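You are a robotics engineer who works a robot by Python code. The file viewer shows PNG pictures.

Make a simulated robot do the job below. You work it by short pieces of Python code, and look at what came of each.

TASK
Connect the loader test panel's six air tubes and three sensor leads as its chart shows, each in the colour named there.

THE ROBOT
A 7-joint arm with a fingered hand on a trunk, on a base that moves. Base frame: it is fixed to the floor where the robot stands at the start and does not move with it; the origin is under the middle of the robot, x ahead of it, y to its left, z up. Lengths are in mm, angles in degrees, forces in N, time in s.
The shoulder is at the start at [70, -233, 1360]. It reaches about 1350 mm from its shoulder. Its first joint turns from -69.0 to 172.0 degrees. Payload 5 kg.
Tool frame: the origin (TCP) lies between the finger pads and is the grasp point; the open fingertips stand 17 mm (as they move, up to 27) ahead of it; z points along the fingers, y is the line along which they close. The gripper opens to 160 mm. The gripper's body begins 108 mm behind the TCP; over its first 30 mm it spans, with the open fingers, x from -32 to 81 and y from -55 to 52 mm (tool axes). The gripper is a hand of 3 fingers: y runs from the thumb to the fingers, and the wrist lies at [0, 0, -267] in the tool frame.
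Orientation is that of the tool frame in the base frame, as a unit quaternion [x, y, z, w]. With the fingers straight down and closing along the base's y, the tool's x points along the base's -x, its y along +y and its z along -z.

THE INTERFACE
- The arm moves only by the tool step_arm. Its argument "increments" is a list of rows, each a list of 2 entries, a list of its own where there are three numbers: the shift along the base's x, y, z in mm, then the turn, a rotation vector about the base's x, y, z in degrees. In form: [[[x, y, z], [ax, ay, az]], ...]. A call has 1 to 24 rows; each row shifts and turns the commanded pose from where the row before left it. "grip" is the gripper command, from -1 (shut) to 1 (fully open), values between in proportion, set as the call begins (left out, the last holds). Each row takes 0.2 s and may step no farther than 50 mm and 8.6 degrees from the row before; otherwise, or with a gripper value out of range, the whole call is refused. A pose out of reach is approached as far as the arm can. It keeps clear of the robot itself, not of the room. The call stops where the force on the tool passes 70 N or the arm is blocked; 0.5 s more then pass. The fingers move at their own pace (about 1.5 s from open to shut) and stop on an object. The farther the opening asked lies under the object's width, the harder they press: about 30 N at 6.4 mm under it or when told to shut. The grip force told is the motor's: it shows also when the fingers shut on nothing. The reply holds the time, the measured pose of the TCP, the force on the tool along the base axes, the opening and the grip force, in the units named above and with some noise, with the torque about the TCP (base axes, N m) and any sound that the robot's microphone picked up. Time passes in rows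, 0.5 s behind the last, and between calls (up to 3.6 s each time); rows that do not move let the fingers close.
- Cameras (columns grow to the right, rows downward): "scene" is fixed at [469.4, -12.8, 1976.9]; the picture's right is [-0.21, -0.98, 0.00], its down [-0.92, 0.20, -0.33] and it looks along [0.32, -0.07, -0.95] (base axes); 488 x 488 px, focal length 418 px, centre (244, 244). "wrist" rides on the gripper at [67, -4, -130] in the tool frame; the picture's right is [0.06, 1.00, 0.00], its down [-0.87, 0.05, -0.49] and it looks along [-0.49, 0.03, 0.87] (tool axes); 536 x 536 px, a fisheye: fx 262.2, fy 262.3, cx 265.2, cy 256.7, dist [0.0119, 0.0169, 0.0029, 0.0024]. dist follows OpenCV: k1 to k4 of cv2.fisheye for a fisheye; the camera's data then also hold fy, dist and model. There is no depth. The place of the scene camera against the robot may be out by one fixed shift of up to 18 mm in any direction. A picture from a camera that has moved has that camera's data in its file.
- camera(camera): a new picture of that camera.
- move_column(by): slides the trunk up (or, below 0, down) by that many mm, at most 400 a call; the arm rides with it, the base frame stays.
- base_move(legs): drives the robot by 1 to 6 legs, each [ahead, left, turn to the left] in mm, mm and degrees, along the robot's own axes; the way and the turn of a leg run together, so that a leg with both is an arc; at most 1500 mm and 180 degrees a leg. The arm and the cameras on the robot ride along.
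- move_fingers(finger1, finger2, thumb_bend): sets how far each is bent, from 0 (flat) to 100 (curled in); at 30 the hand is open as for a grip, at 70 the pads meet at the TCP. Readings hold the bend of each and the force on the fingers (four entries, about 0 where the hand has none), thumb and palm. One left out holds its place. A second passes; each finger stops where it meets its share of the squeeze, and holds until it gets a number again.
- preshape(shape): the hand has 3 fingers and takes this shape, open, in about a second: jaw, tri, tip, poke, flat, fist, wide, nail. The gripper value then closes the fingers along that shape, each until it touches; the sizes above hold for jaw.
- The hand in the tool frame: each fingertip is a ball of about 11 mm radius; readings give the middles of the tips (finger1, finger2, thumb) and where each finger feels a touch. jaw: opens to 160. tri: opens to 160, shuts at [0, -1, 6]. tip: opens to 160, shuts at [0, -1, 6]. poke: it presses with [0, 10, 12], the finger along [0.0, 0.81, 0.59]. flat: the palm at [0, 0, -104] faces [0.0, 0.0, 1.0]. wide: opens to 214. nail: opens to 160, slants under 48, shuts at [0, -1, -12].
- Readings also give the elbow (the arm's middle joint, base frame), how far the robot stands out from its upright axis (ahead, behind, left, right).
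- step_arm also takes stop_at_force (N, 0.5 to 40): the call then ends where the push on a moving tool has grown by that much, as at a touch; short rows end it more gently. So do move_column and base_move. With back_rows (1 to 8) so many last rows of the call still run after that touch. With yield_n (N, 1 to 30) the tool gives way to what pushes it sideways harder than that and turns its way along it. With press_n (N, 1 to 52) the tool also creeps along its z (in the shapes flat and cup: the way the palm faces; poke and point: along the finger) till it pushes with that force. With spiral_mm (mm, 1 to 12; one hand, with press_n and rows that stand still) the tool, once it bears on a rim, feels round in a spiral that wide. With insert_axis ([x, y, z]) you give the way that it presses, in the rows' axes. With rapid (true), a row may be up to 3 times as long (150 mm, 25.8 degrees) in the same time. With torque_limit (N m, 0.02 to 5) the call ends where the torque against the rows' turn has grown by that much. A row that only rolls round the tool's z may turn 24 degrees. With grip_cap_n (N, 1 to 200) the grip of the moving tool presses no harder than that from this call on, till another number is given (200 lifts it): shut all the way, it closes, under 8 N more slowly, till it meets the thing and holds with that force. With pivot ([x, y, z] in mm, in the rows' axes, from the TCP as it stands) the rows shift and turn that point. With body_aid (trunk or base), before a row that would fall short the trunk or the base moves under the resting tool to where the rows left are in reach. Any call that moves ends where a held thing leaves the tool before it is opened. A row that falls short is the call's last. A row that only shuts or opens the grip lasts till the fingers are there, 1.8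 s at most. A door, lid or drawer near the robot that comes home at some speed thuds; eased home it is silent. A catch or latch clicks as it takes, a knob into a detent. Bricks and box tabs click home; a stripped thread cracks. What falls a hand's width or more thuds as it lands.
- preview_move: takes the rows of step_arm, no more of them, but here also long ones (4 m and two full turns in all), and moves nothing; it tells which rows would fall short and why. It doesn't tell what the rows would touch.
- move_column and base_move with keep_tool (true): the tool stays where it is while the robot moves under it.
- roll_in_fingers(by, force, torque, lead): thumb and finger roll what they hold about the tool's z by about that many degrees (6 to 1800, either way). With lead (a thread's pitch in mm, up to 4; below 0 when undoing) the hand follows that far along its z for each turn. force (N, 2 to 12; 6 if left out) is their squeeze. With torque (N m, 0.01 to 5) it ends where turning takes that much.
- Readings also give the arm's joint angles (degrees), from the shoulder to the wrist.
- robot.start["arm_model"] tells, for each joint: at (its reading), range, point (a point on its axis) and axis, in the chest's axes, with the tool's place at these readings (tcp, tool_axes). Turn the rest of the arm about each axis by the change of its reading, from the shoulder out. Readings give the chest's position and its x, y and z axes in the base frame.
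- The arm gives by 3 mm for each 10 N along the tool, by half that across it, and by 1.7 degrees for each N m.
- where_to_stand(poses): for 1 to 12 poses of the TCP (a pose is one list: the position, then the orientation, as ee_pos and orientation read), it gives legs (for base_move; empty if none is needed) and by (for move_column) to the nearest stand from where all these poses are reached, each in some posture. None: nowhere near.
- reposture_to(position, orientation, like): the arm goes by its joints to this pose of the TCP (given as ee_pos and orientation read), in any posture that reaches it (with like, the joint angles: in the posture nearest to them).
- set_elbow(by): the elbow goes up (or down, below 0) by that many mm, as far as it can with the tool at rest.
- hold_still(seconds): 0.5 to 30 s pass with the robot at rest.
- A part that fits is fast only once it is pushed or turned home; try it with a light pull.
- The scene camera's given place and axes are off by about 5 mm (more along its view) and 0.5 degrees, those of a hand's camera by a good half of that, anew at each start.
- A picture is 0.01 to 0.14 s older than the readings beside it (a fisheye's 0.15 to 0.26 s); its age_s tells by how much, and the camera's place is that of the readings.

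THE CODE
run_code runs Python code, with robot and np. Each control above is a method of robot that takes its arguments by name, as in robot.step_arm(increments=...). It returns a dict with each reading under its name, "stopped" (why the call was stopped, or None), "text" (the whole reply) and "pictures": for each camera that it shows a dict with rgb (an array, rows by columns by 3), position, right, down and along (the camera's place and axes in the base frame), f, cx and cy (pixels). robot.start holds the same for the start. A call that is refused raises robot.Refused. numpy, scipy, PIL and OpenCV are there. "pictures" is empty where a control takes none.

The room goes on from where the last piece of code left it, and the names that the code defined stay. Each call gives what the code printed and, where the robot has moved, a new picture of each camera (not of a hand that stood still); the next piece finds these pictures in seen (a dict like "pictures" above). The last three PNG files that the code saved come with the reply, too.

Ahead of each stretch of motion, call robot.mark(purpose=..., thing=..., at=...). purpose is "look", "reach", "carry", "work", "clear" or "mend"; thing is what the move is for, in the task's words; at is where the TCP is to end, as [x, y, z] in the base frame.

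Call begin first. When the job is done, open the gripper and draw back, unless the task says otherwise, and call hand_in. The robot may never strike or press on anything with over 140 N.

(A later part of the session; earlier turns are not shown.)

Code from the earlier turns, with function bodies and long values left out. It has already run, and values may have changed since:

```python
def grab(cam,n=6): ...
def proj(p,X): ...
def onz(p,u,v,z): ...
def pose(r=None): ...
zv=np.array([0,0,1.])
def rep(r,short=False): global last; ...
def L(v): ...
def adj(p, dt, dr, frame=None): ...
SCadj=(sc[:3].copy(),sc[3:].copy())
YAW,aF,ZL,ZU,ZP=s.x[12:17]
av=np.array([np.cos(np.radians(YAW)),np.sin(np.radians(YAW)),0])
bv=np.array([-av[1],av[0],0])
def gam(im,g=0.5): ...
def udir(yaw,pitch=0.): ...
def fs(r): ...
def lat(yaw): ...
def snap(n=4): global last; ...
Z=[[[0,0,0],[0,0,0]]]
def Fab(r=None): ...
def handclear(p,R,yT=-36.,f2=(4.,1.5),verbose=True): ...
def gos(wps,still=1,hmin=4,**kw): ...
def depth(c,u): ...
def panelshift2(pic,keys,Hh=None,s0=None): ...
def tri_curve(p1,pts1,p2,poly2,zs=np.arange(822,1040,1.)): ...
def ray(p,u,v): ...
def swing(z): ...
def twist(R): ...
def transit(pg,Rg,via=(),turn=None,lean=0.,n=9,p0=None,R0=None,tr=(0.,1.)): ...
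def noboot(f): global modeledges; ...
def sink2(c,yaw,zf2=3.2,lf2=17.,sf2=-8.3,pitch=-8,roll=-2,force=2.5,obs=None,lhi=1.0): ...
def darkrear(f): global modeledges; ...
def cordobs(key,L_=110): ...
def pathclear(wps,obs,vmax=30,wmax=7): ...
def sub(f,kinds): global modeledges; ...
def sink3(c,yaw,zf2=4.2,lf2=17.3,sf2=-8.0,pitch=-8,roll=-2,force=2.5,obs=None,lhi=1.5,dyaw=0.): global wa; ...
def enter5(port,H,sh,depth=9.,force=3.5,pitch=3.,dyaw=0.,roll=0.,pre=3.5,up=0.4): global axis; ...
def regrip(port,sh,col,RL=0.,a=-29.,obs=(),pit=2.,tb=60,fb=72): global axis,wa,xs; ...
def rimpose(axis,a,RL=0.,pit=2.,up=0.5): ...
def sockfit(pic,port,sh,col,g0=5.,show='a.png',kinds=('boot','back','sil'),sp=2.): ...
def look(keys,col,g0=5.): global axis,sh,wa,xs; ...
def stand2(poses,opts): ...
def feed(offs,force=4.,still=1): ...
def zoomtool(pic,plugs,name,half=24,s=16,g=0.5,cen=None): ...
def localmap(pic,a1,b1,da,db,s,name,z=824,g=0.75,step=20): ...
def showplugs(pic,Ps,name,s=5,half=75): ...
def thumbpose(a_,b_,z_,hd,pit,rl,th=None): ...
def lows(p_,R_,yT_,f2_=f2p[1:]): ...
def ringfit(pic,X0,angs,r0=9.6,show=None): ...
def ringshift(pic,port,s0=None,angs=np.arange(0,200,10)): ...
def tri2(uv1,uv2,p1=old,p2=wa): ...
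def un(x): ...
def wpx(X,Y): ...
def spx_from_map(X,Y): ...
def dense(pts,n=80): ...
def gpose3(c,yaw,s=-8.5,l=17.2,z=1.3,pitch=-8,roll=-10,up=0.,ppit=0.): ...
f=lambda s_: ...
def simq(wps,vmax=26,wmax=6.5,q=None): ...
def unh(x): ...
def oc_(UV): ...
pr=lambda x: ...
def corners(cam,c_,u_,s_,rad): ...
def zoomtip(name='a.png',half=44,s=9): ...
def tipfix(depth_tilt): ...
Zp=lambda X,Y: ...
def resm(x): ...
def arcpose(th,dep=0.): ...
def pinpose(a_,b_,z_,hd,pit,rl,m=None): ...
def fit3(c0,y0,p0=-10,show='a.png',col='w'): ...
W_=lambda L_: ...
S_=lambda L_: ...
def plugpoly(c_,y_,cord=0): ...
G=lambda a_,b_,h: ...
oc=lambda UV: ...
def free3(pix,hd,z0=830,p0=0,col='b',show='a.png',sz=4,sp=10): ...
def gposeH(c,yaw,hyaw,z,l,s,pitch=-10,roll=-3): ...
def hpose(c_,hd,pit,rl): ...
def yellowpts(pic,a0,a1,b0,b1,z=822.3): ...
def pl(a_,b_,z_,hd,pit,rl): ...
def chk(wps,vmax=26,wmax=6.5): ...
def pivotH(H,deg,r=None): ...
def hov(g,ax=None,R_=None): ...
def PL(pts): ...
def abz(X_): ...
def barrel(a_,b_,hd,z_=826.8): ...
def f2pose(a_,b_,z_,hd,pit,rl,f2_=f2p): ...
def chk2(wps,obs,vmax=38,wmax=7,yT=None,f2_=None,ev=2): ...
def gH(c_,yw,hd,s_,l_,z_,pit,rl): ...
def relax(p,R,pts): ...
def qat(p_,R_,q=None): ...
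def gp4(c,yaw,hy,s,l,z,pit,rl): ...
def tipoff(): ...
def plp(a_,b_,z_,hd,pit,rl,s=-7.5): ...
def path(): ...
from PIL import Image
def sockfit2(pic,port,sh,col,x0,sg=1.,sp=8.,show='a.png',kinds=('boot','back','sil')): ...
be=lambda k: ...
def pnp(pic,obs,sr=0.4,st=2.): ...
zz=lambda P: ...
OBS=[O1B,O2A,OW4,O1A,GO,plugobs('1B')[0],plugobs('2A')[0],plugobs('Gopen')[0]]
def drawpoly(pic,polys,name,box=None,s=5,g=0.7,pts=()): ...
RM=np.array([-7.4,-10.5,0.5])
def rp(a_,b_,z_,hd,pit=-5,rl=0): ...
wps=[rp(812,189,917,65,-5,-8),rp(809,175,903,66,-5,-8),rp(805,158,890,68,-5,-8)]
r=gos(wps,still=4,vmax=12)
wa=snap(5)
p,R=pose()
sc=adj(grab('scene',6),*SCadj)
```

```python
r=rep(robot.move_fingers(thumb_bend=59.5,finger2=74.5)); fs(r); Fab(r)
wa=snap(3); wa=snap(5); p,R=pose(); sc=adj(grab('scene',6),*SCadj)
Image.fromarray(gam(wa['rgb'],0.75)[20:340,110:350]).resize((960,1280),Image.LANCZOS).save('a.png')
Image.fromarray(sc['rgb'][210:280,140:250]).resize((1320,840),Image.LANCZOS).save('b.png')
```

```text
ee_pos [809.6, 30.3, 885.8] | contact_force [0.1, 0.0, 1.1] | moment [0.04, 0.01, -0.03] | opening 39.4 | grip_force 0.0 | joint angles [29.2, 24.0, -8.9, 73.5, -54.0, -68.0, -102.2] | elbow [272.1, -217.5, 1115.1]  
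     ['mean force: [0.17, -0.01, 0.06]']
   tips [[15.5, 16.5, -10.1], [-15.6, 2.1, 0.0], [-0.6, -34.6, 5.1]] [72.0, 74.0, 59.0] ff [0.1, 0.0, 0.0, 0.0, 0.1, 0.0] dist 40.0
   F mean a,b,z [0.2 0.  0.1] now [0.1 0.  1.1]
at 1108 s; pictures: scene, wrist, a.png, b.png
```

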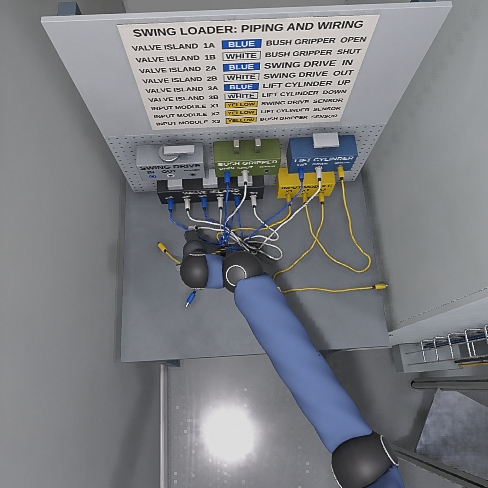

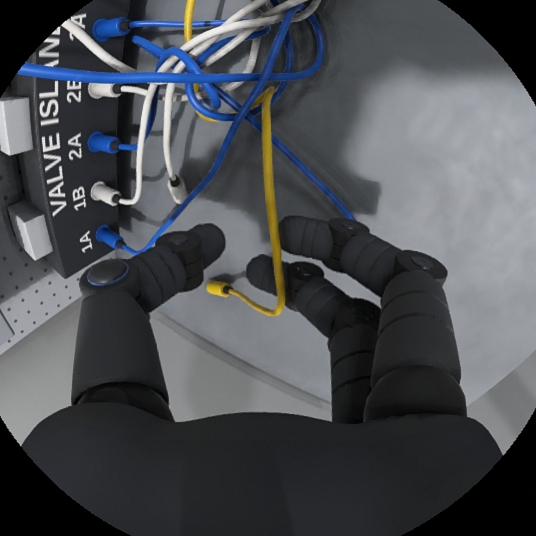

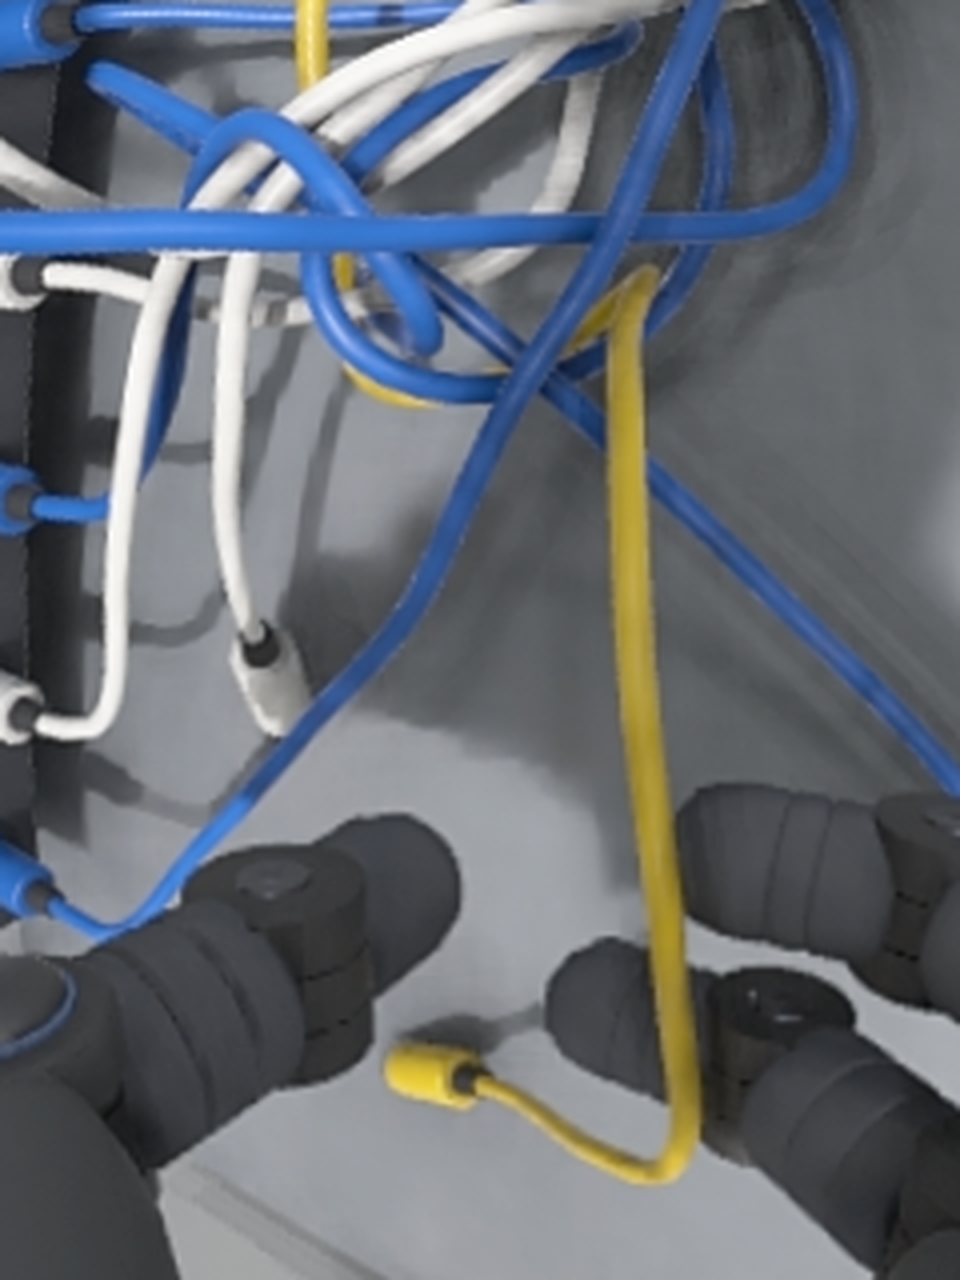

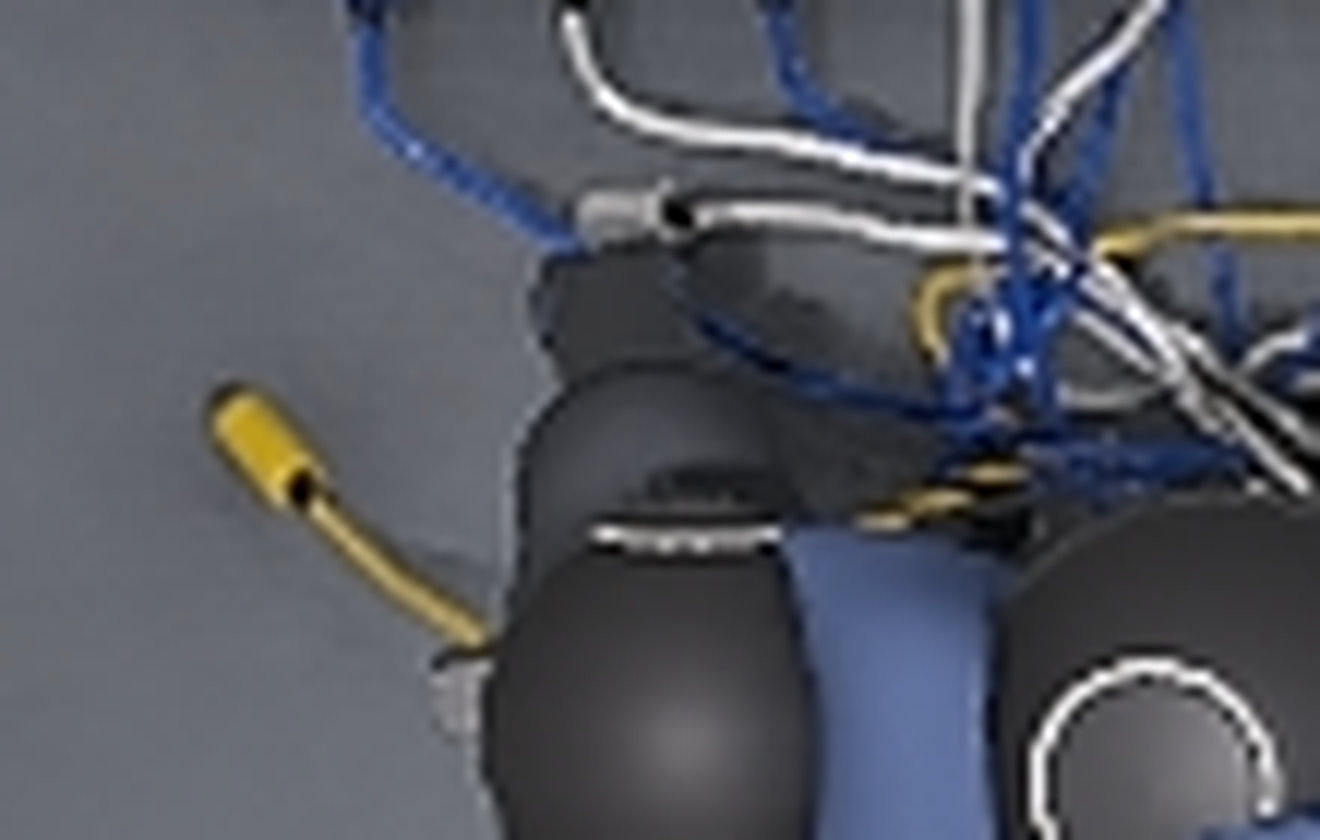

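```python
p,R=pose()
wps=[(p-av*24-bv*2-zv*2,R),(p-av*44-bv*4+zv*14,R),(p-av*48+bv*6+zv*48,R)]
chk2(wps,OBS,vmax=16,ev=3)
robot.mark(purpose='clear',thing='yellow lead',at=L(wps[1][0]))
r=gos(wps[:2],still=4,vmax=14); fs(r); Fab(r)
wa=snap(5); p,R=pose(); sc=adj(grab('scene',6),*SCadj)
Image.fromarray(gam(wa['rgb'],0.75)[20:380,110:400]).resize((1015,1260),Image.LANCZOS).save('a.png')
Image.fromarray(sc['rgb'][210:300,140:250]).resize((1320,1080),Image.LANCZOS).save('b.png')
```

```text
0 [798. 149. 886.] q [  30.   24.   -9.   72.  -53.  -67. -103.] hc 118.6 [61.7, 74.4, 56.0, 29.0, 70.5, 104.0, 105.2, 143.3]
3 [766. 146. 886.] q [  26.   24.   -7.   77.  -56.  -69. -100.] hc 150.5 [87.7, 96.8, 81.4, 45.0, 77.0, 135.8, 135.8, 164.2]
6 [751. 149. 919.] q [ 26.  20.  -2.  81. -65. -75. -97.] hc 165.8 [105.1, 118.5, 101.2, 77.4, 90.5, 155.7, 156.7, 168.9]
8 [750. 155. 934.] q [ 27.  19.   1.  81. -68. -77. -95.] hc 166.6 [113.7, 128.5, 110.2, 92.1, 99.4, 161.2, 163.6, 170.8]
sim end q [ 26.  22.  -4.  80. -60. -72. -98.] min margin 24 min clear 187 rows 6
   hand clear start 119 min 124 end 163
ee_pos [765.2, 31.6, 900.1] | contact_force [0.9, -1.0, -0.8] | moment [0.0, -0.01, 0.01] | opening 39.4 | grip_force 0.1 | joint angles [25.1, 21.7, -3.7, 80.8, -60.7, -73.0, -98.2] | elbow [236.8, -209.7, 1088.3]  
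     ['mean force: [-0.17, -0.02, -0.3]', "joints allow a turn about the tool's z of: [300.0, -120.0]"]
   tips [[15.5, 16.5, -10.1], [-15.6, 2.1, 0.0], [-0.6, -34.6, 5.1]] [72.0, 74.0, 59.0] ff [0.0, 0.0, 0.1, 0.0, 0.1, 0.0] dist 40.0
   F mean a,b,z [-0.2 -0.  -0.3] now [ 1.  -0.9 -0.8]
at 1110 s; pictures: scene, wrist, a.png, b.png
```

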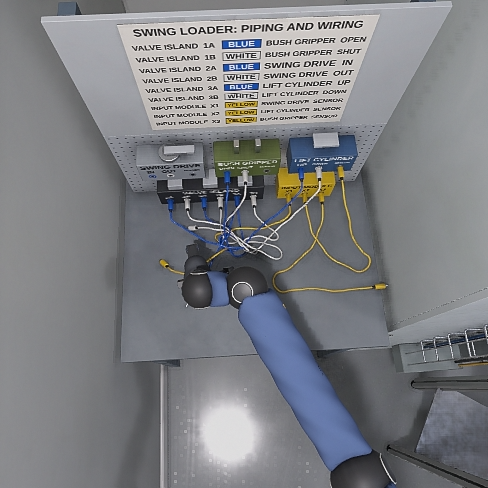

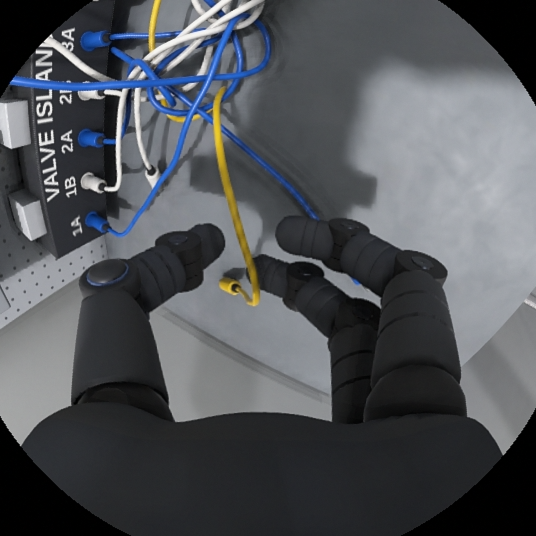

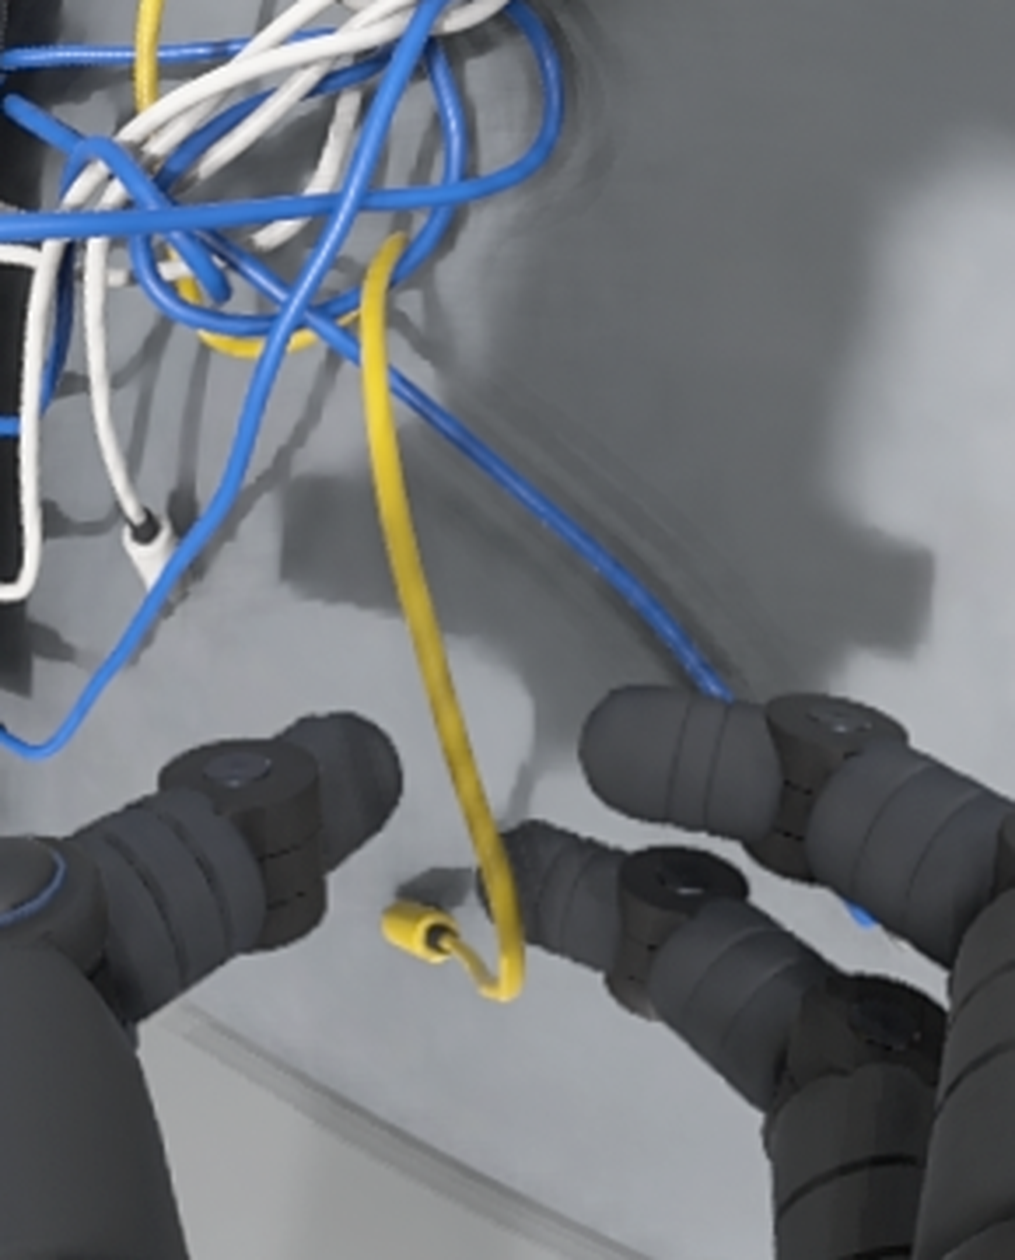

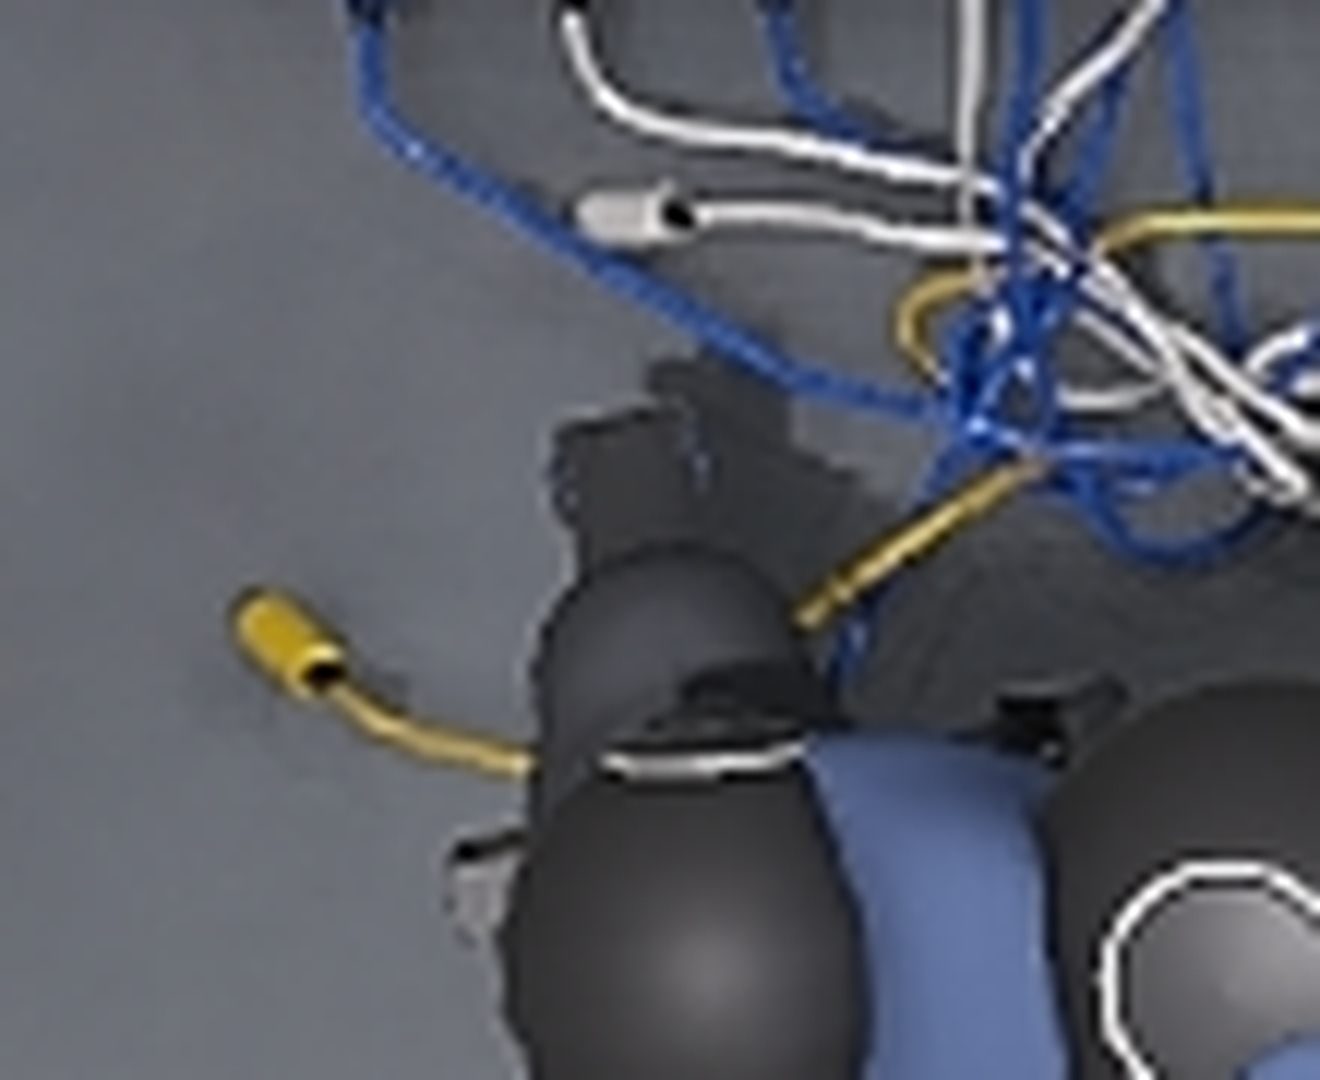

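```python
p,R=pose()
wps=[(p-av*9-zv*12,R),(p-av*24-zv*16,R)]
r=gos(wps,still=4,vmax=12); fs(r); Fab(r)
wa=snap(5); p,R=pose(); sc=adj(grab('scene',6),*SCadj)
Image.fromarray(gam(wa['rgb'],0.75)[20:380,110:400]).resize((1015,1260),Image.LANCZOS).save('a.png')
Image.fromarray(sc['rgb'][210:300,140:250]).resize((1320,1080),Image.LANCZOS).save('b.png')
```

```text
sim end q [ 23.  22.  -5.  82. -58. -72. -98.] min margin 24 min clear 191 rows 5
   hand clear start 163 min 165 end 177
ee_pos [743.3, 36.7, 886.1] | contact_force [0.7, -0.4, -0.7] | moment [0.01, 0.02, -0.02] | opening 39.4 | grip_force 0.1 | joint angles [22.5, 21.6, -4.2, 83.4, -59.4, -73.1, -98.0] | elbow [216.9, -218.9, 1076.2]  
     ['mean force: [0.24, -0.3, -0.04]', "joints allow a turn about the tool's z of: [280.0, -120.0]"]
   tips [[15.5, 16.5, -10.1], [-15.6, 2.1, 0.0], [-0.6, -34.6, 5.1]] [72.0, 74.0, 59.0] ff [0.0, 0.0, 0.0, 0.1, 0.0, 0.0] dist 40.0
   F mean a,b,z [ 0.3 -0.3 -0. ] now [ 0.8 -0.3 -0.7]
at 1112 s; pictures: scene, wrist, a.png, b.png
```

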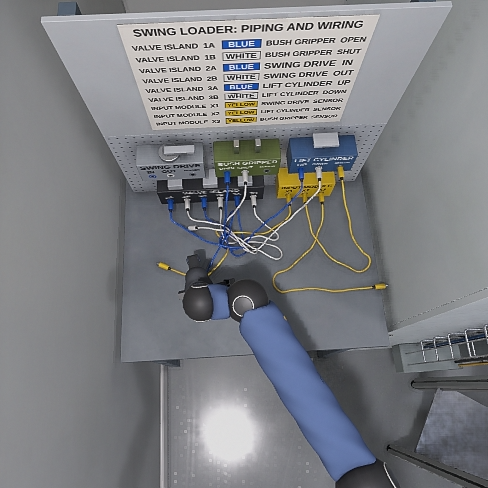

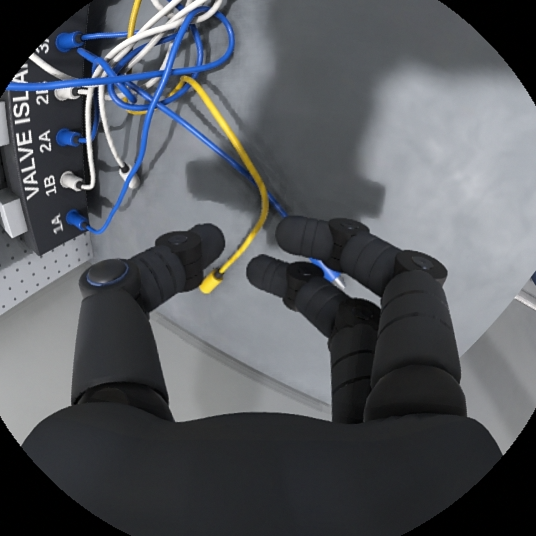

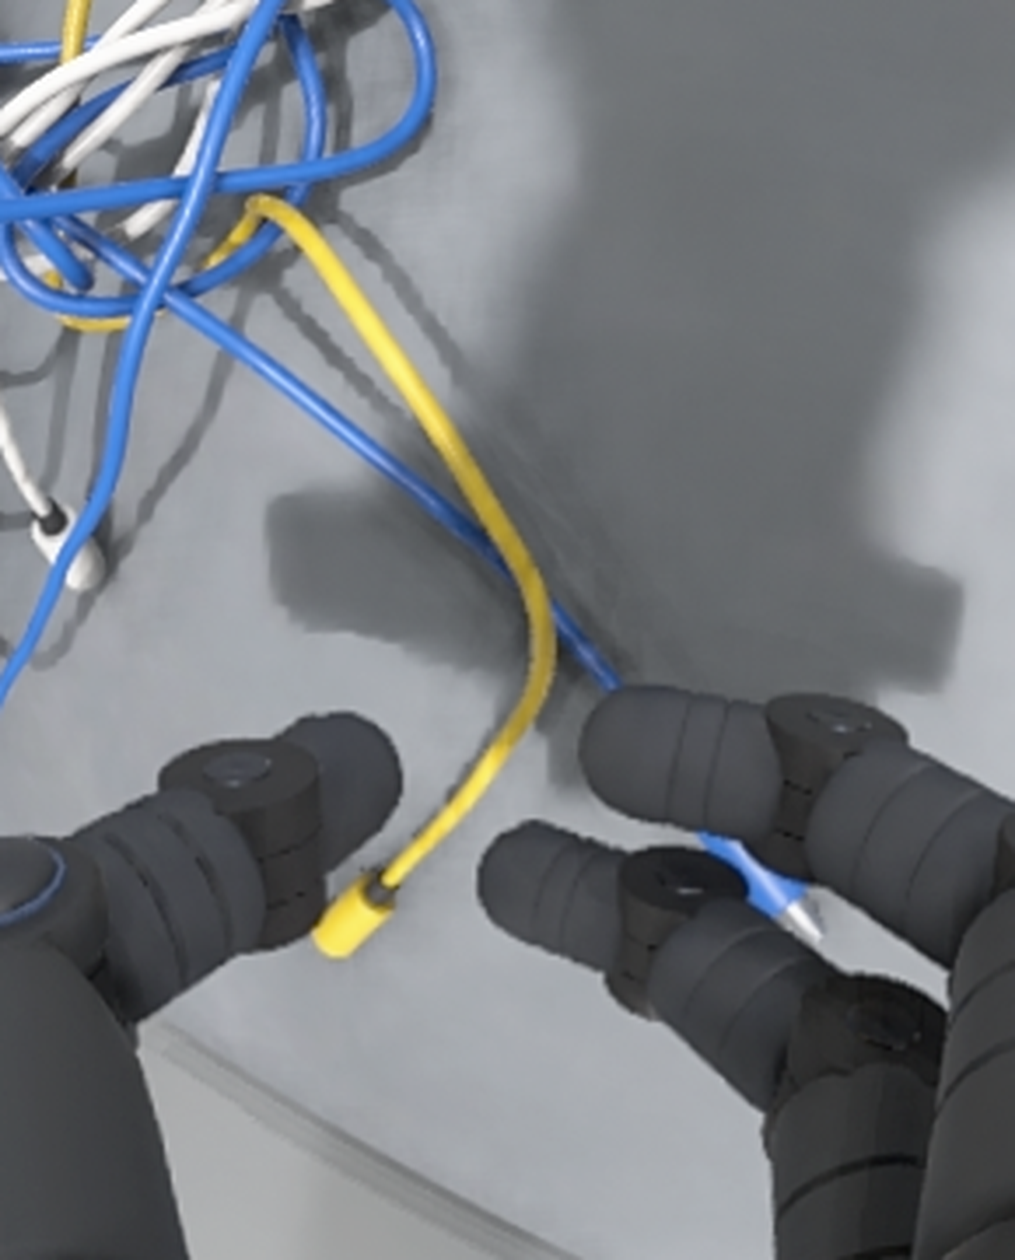

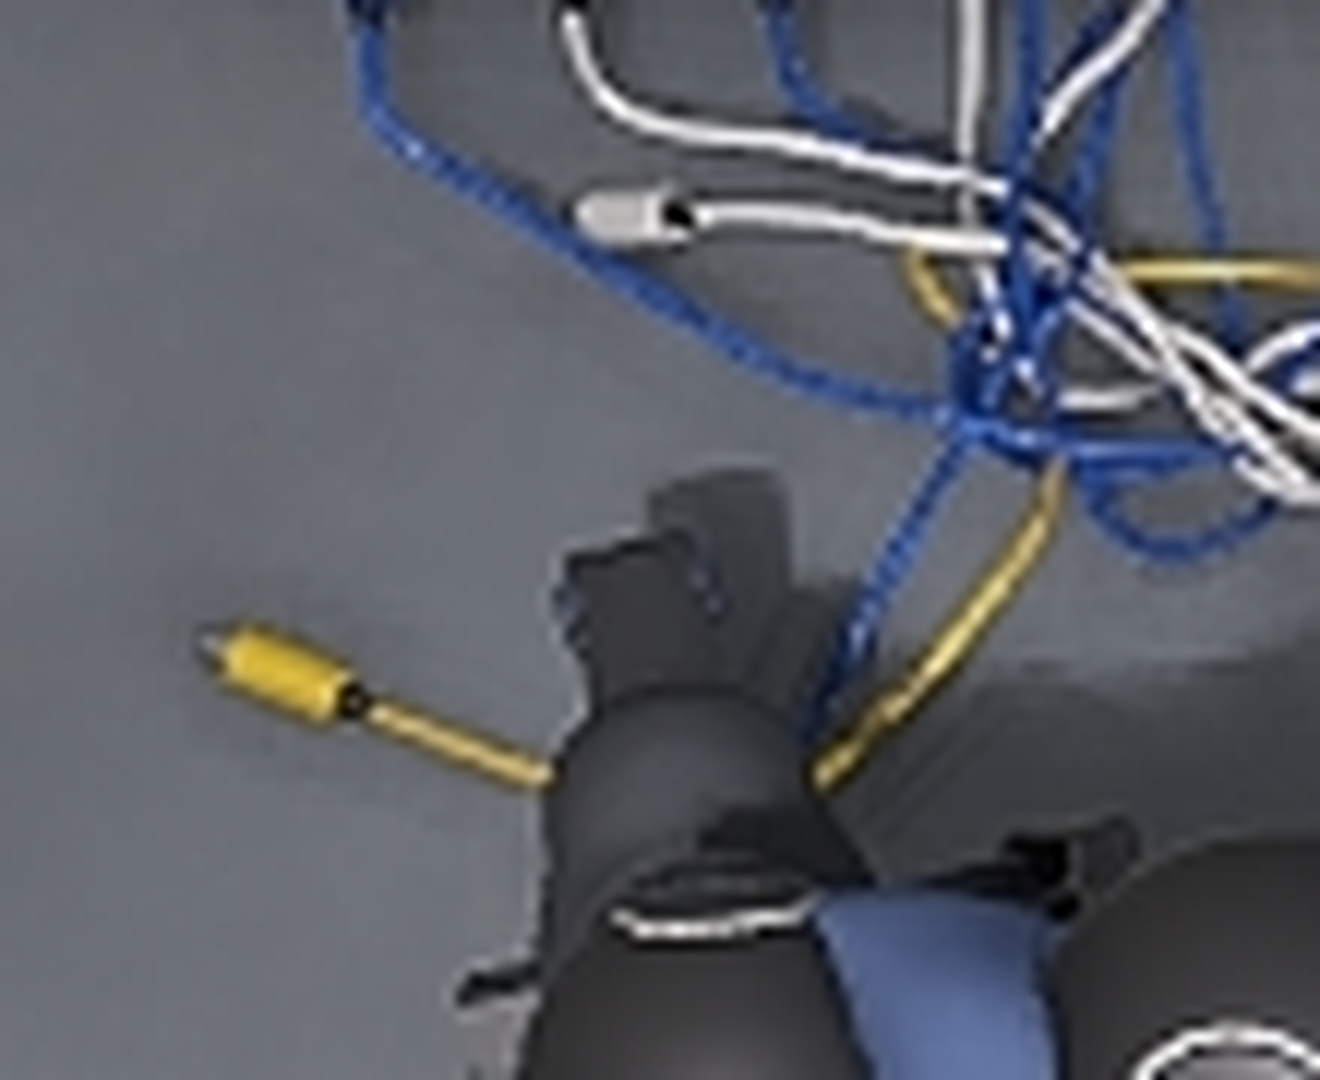

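```python
Xr=onz(sc,140+350/12-.46,210+700/12-.46,829); Xf=onz(sc,140+228/12-.46,210+655/12-.46,827); print(abz(Xr),abz(Xf))
c0=onz(wa,110+355/3.5,20+918/3.5,828); print(abz(c0))
c5,yw5,pt5=fit3(c0,YAW+65,-5,'a.png','y')
wpts=np.array([(395,878),(430,838),(470,790),(510,740),(535,690)])/3.5+[110,20]-.36
sp=np.array([(350,700),(400,720),(470,748),(545,775),(600,790)])/12+[140,210]-.46
_=tri_curve(wa,wpts,sc,sp,zs=np.arange(815,900,1.))
```

```text
[785.4 230.9 829. ] [798.8 260.1 827. ]
[791.7 244.7 828. ]
   fit a,b 792.6 244.1 heading 63.7 pitch -1.3 {'boot': 17, 'front': 17, 'back': 6, 'sil': 26} rms 0.26 f2 [-107.1   22.1   53.8] th [-98.2 -15.5  64. ] yaw off 4.5
(np.float64(222.49714285714285), np.float64(270.4971428571429)) [779. 219. 833.] res 0.0
(np.float64(232.49714285714285), np.float64(259.06857142857143)) [772. 203. 830.] res 0.0
(np.float64(243.92571428571426), np.float64(245.3542857142857)) [764. 185. 829.] res 0.0
(np.float64(255.3542857142857), np.float64(231.0685714285714)) [761. 174. 819.] res 0.6
(np.float64(262.4971428571429), np.float64(216.78285714285713)) [759. 160. 815.] res 4.9
at 1112 s; pictures: a.png
```

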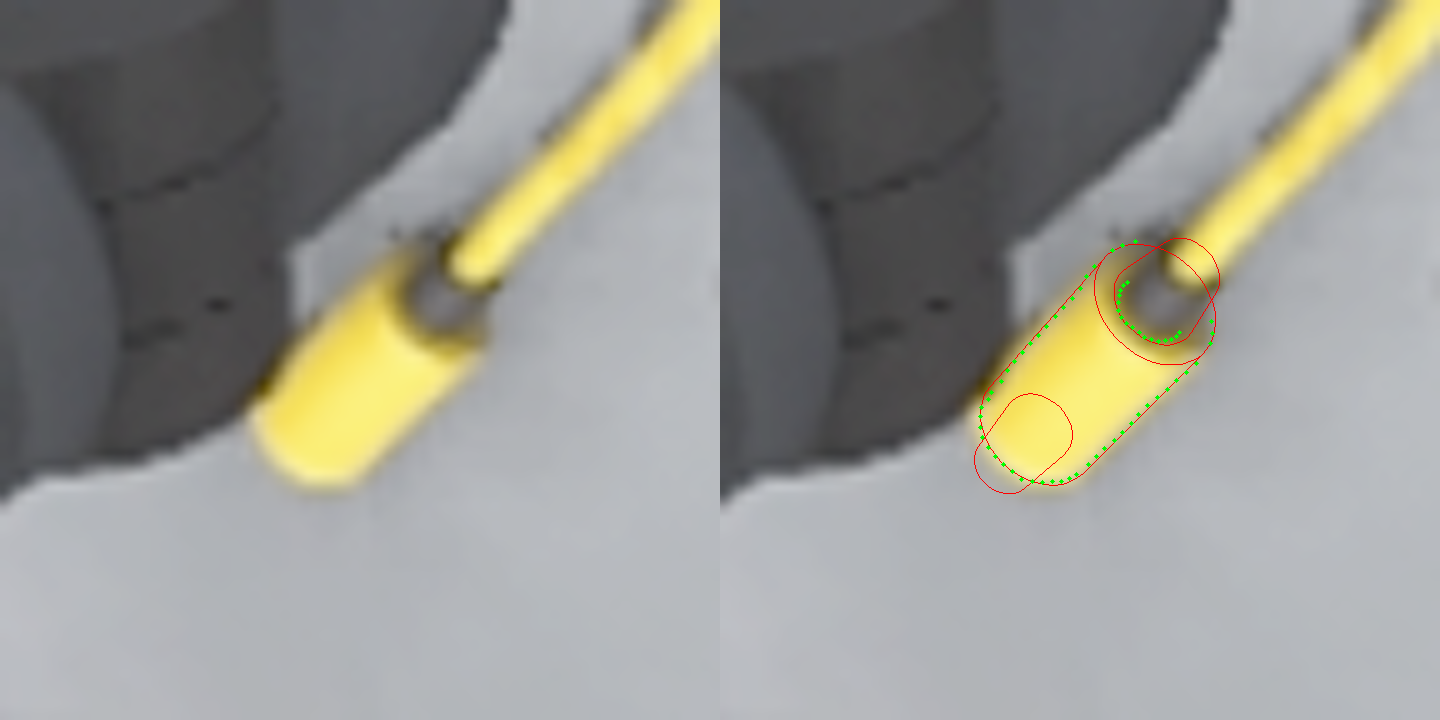

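```python
pg,Rg=gp4(c5,yw5,yw5,-7,18.5,830.5,-7,-2)
print(lows(pg,Rg,-34),qat(pg,Rg),handclear(pg,Rg,-34,(-0.5,-1.4)))
robot.mark(purpose='mend',thing='pick up the yellow lead plug for SWING DRIVE SENSOR',at=L(pg))
r=rep(robot.move_fingers(finger2=75.6)); fs(r)
ph=pg+zv*16
r=gos([(ph+zv*14-udir(yw5)*22,Rg),(ph,Rg)],still=3,vmax=30); fs(r); Fab(r)
wa=snap(6); c5,yw5,pt5=fit3(c5,yw5,-2,'a.png','y')
```

```text
hand clear {'f1': 145.4, 'f2': 113.8, 'th': 122.2, 'body': 86.4}
{'f1': 1.1, 'f2': 0.5, 'th': 3.1} (array([  33.74,   17.93,  -13.59,   61.72,  -46.89,  -68.65, -101.56]), np.float64(0.002434784312471397)) 86.4
ee_pos [743.3, 36.7, 886.1] | contact_force [-0.7, 0.3, -0.2] | moment [-0.02, -0.02, -0.01] | opening 39.4 | grip_force 0.0 | joint angles [22.5, 21.6, -4.2, 83.3, -59.4, -73.1, -98.0] | elbow [216.9, -218.9, 1076.2]  
     ['mean force: [-0.2, 0.05, 0.19]']
   tips [[15.5, 16.5, -10.1], [-15.1, -1.8, -0.4], [-0.6, -34.6, 5.1]] [72.0, 75.0, 59.0] ff [0.1, 0.0, 0.1, 0.1, 0.0, 0.1] dist 36.3
sim end q [  34.   18.  -12.   63.  -49.  -70. -100.] min margin 26 min clear 98 rows 6
   hand clear start 177 min 86 end 86
ee_pos [799.0, 115.4, 842.7] | contact_force [0.7, -0.1, -0.3] | moment [-0.01, 0.0, -0.02] | opening 39.3 | grip_force 0.1 | joint angles [33.5, 17.5, -11.7, 64.2, -50.0, -71.2, -99.6] | elbow [291.0, -142.6, 1116.2]  
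     ['mean force: [0.13, 0.44, -0.12]', "joints allow a turn about the tool's z of: [290.0, -160.0]"]
   tips [[15.5, 16.5, -10.1], [-15.1, -1.8, -0.4], [-0.6, -34.6, 5.1]] [72.0, 75.0, 59.0] ff [0.0, 0.0, 0.0, 0.1, 0.0, 0.0] dist 36.3
   F mean a,b,z [ 0.1  0.5 -0.1] now [ 0.7  0.  -0.3]
   fit a,b 792.2 245.5 heading 63.3 pitch -0.9 {'boot': 17, 'front': 17, 'back': 6, 'sil': 26} rms 0.28 f2 [-7.4 16.7 15.6] th [ -2.7 -19.   19.9] yaw off 0.3
at 1114 s; pictures: scene, wrist, a.png
```

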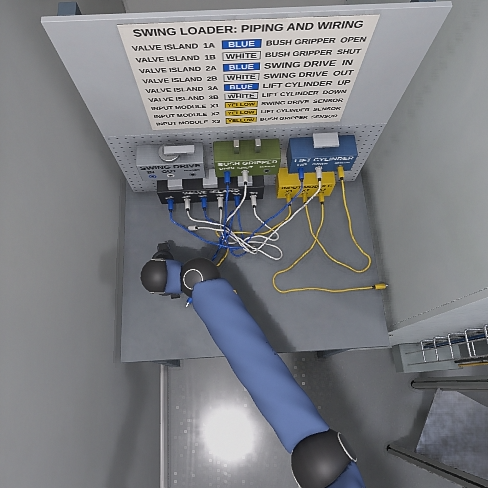

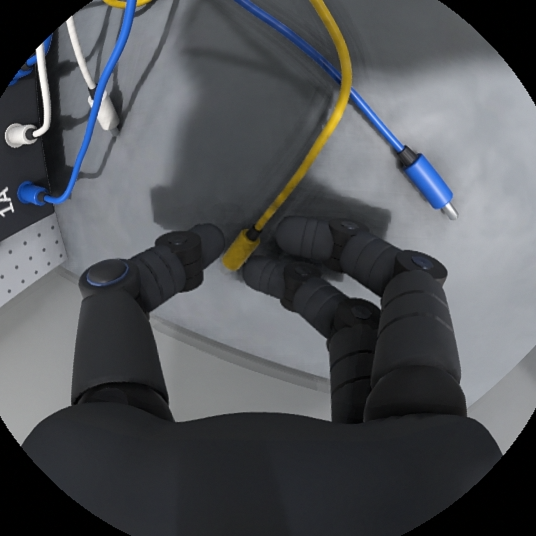

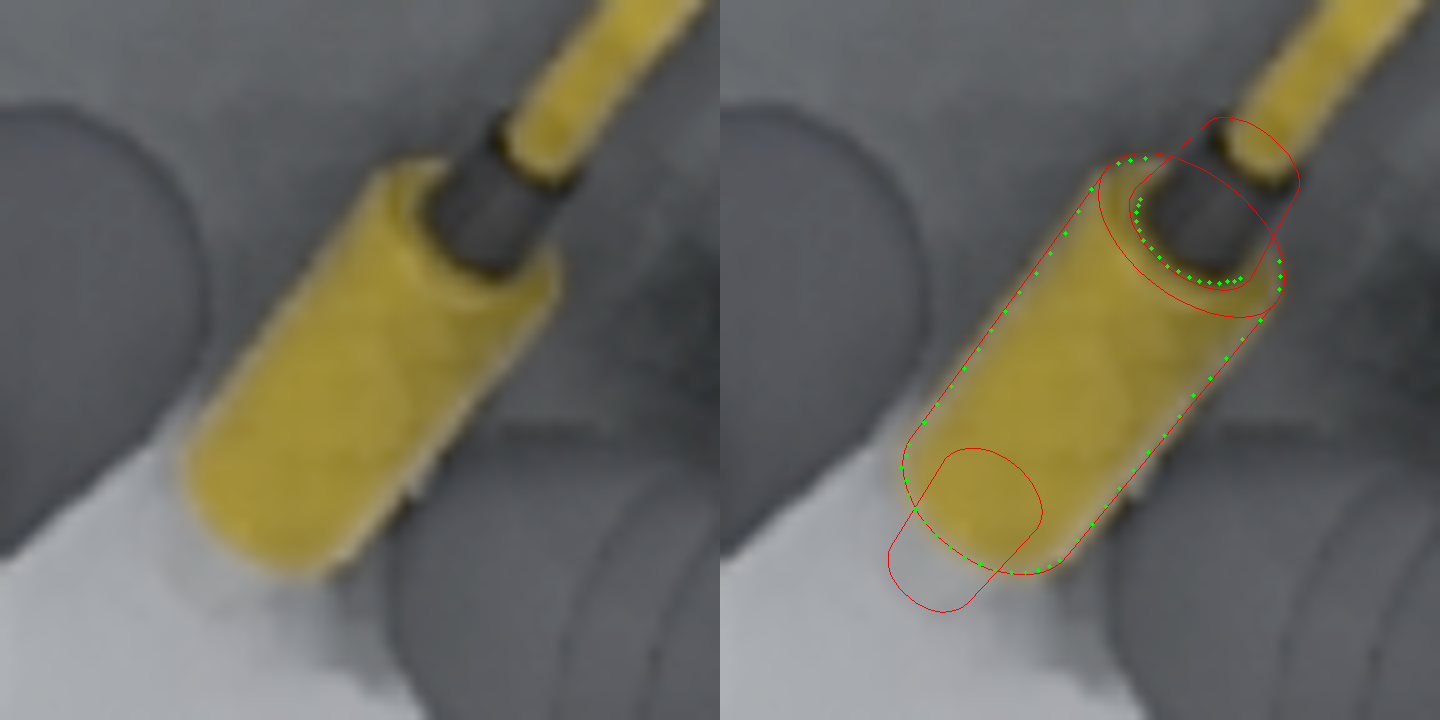

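```python
p,R=pose(); d=lat(yw5)*0.8-zv*13.2
r=rep(robot.step_arm(increments=[[L(d*0.65),[0,0,0]],[L(d*0.25),[0,0,0]],[L(d*0.1),[0,0,0]]]+Z*2,stop_at_force=2.5)); fs(r); Fab(r); print(r.get('touch'))
wa=snap(4); c5,yw5,pt5=fit3(c5,yw5,-2,'a.png','y')
```

```text
ee_pos [798.3, 115.2, 828.2] | contact_force [0.1, 0.4, 0.0] | moment [-0.02, -0.03, 0.01] | opening 39.3 | grip_force 0.1 | joint angles [33.3, 18.0, -13.3, 63.3, -48.4, -69.6, -99.9] | elbow [290.0, -146.4, 1118.4]  
     ['mean force: [-0.59, -0.27, -0.57]', "joints allow a turn about the tool's z of: [280.0, -160.0]"]
   tips [[15.5, 16.5, -10.1], [-15.1, -1.8, -0.4], [-0.6, -34.6, 5.1]] [72.0, 75.0, 59.0] ff [0.0, 0.0, 0.0, 0.0, 0.0, 0.1] dist 36.3
   F mean a,b,z [-0.5 -0.4 -0.6] now [0.  0.4 0. ]
None
   fit a,b 793.2 247.4 heading 63.5 pitch -0.2 {'boot': 17, 'front': 17, 'back': 6, 'sil': 26} rms 0.28 f2 [-8.6 17.3  2.9] th [ -4.1 -18.4   7.2] yaw off 0.0
at 1116 s; pictures: scene, wrist, a.png
```

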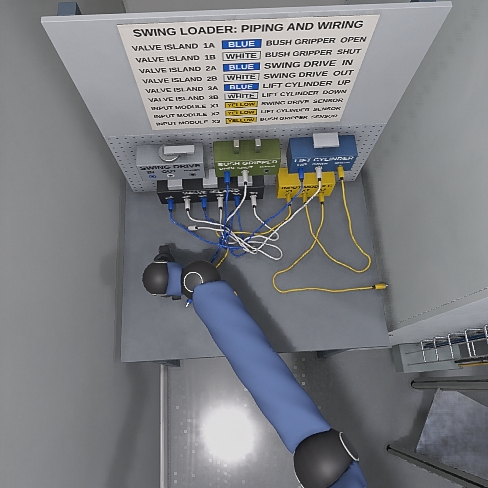

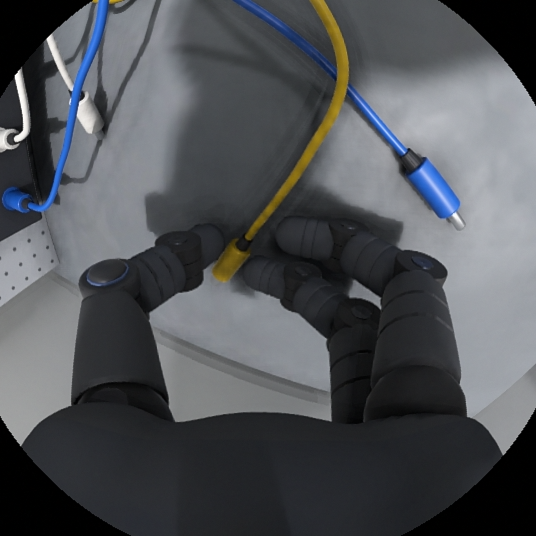

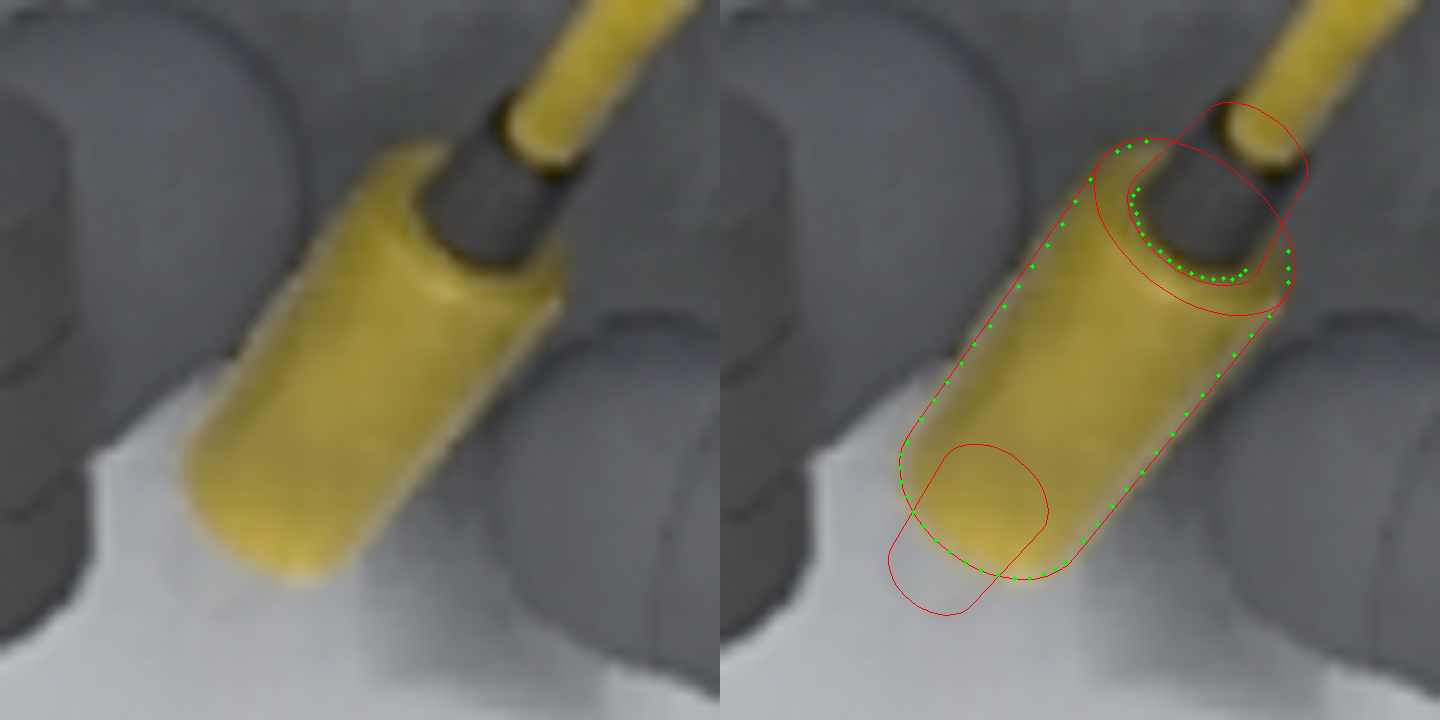

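```python
d=-zv*3.6+udir(yw5)*0.6
r=rep(robot.step_arm(increments=[[L(d*0.4),[0,0,0]],[L(d*0.3),[0,0,0]],[L(d*0.3),[0,0,0]]]+Z*2,stop_at_force=2.0)); fs(r); Fab(r); print(r.get('touch'))
wa=snap(4); c5,yw5,pt5=fit3(c5,yw5,-2,'a.png','y')
```

```text
ee_pos [798.5, 116.5, 828.5] | contact_force [0.0, 0.4, 1.6] | moment [0.02, 0.02, -0.01] | opening 39.2 | grip_force 1.3 | joint angles [33.5, 18.0, -13.5, 63.0, -48.2, -69.3, -100.0] | elbow [286.3, -146.9, 1116.6] | STOP stopped in row 4: the force on the tool changed by as much as was asked; the commanded pose now lies on the row's line, as far along as the tool got
     ['touch: [-, [-15.7, 3.0, 9.7], -]', "joints allow a turn about the tool's z of: [280.0, -160.0]", "stopped in row 4: the force on the tool changed by as much as was asked; the commanded pose now lies on the row's line, as far along as the tool got"]
   tips [[15.5, 16.5, -10.1], [-15.8, -0.5, -0.8], [-0.6, -34.6, 5.1]] [72.0, 75.0, 59.0] ff [0.0, 1.8, 0.1, 0.0, 0.0, 0.1] dist 37.8
   F mean a,b,z [-0.1  0.4  1.6] now [-0.1  0.4  1.6]
[None, [-15.7, 3.0, 9.7], None]
   fit a,b 790.4 245.8 heading 63.4 pitch -0.5 {'boot': 17, 'front': 17, 'back': 6, 'sil': 26} rms 0.30 f2 [-7.5 18.4  2.2] th [ -2.7 -18.9   6.4] yaw off 0.2
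at 1117 s; pictures: scene, wrist, a.png
```

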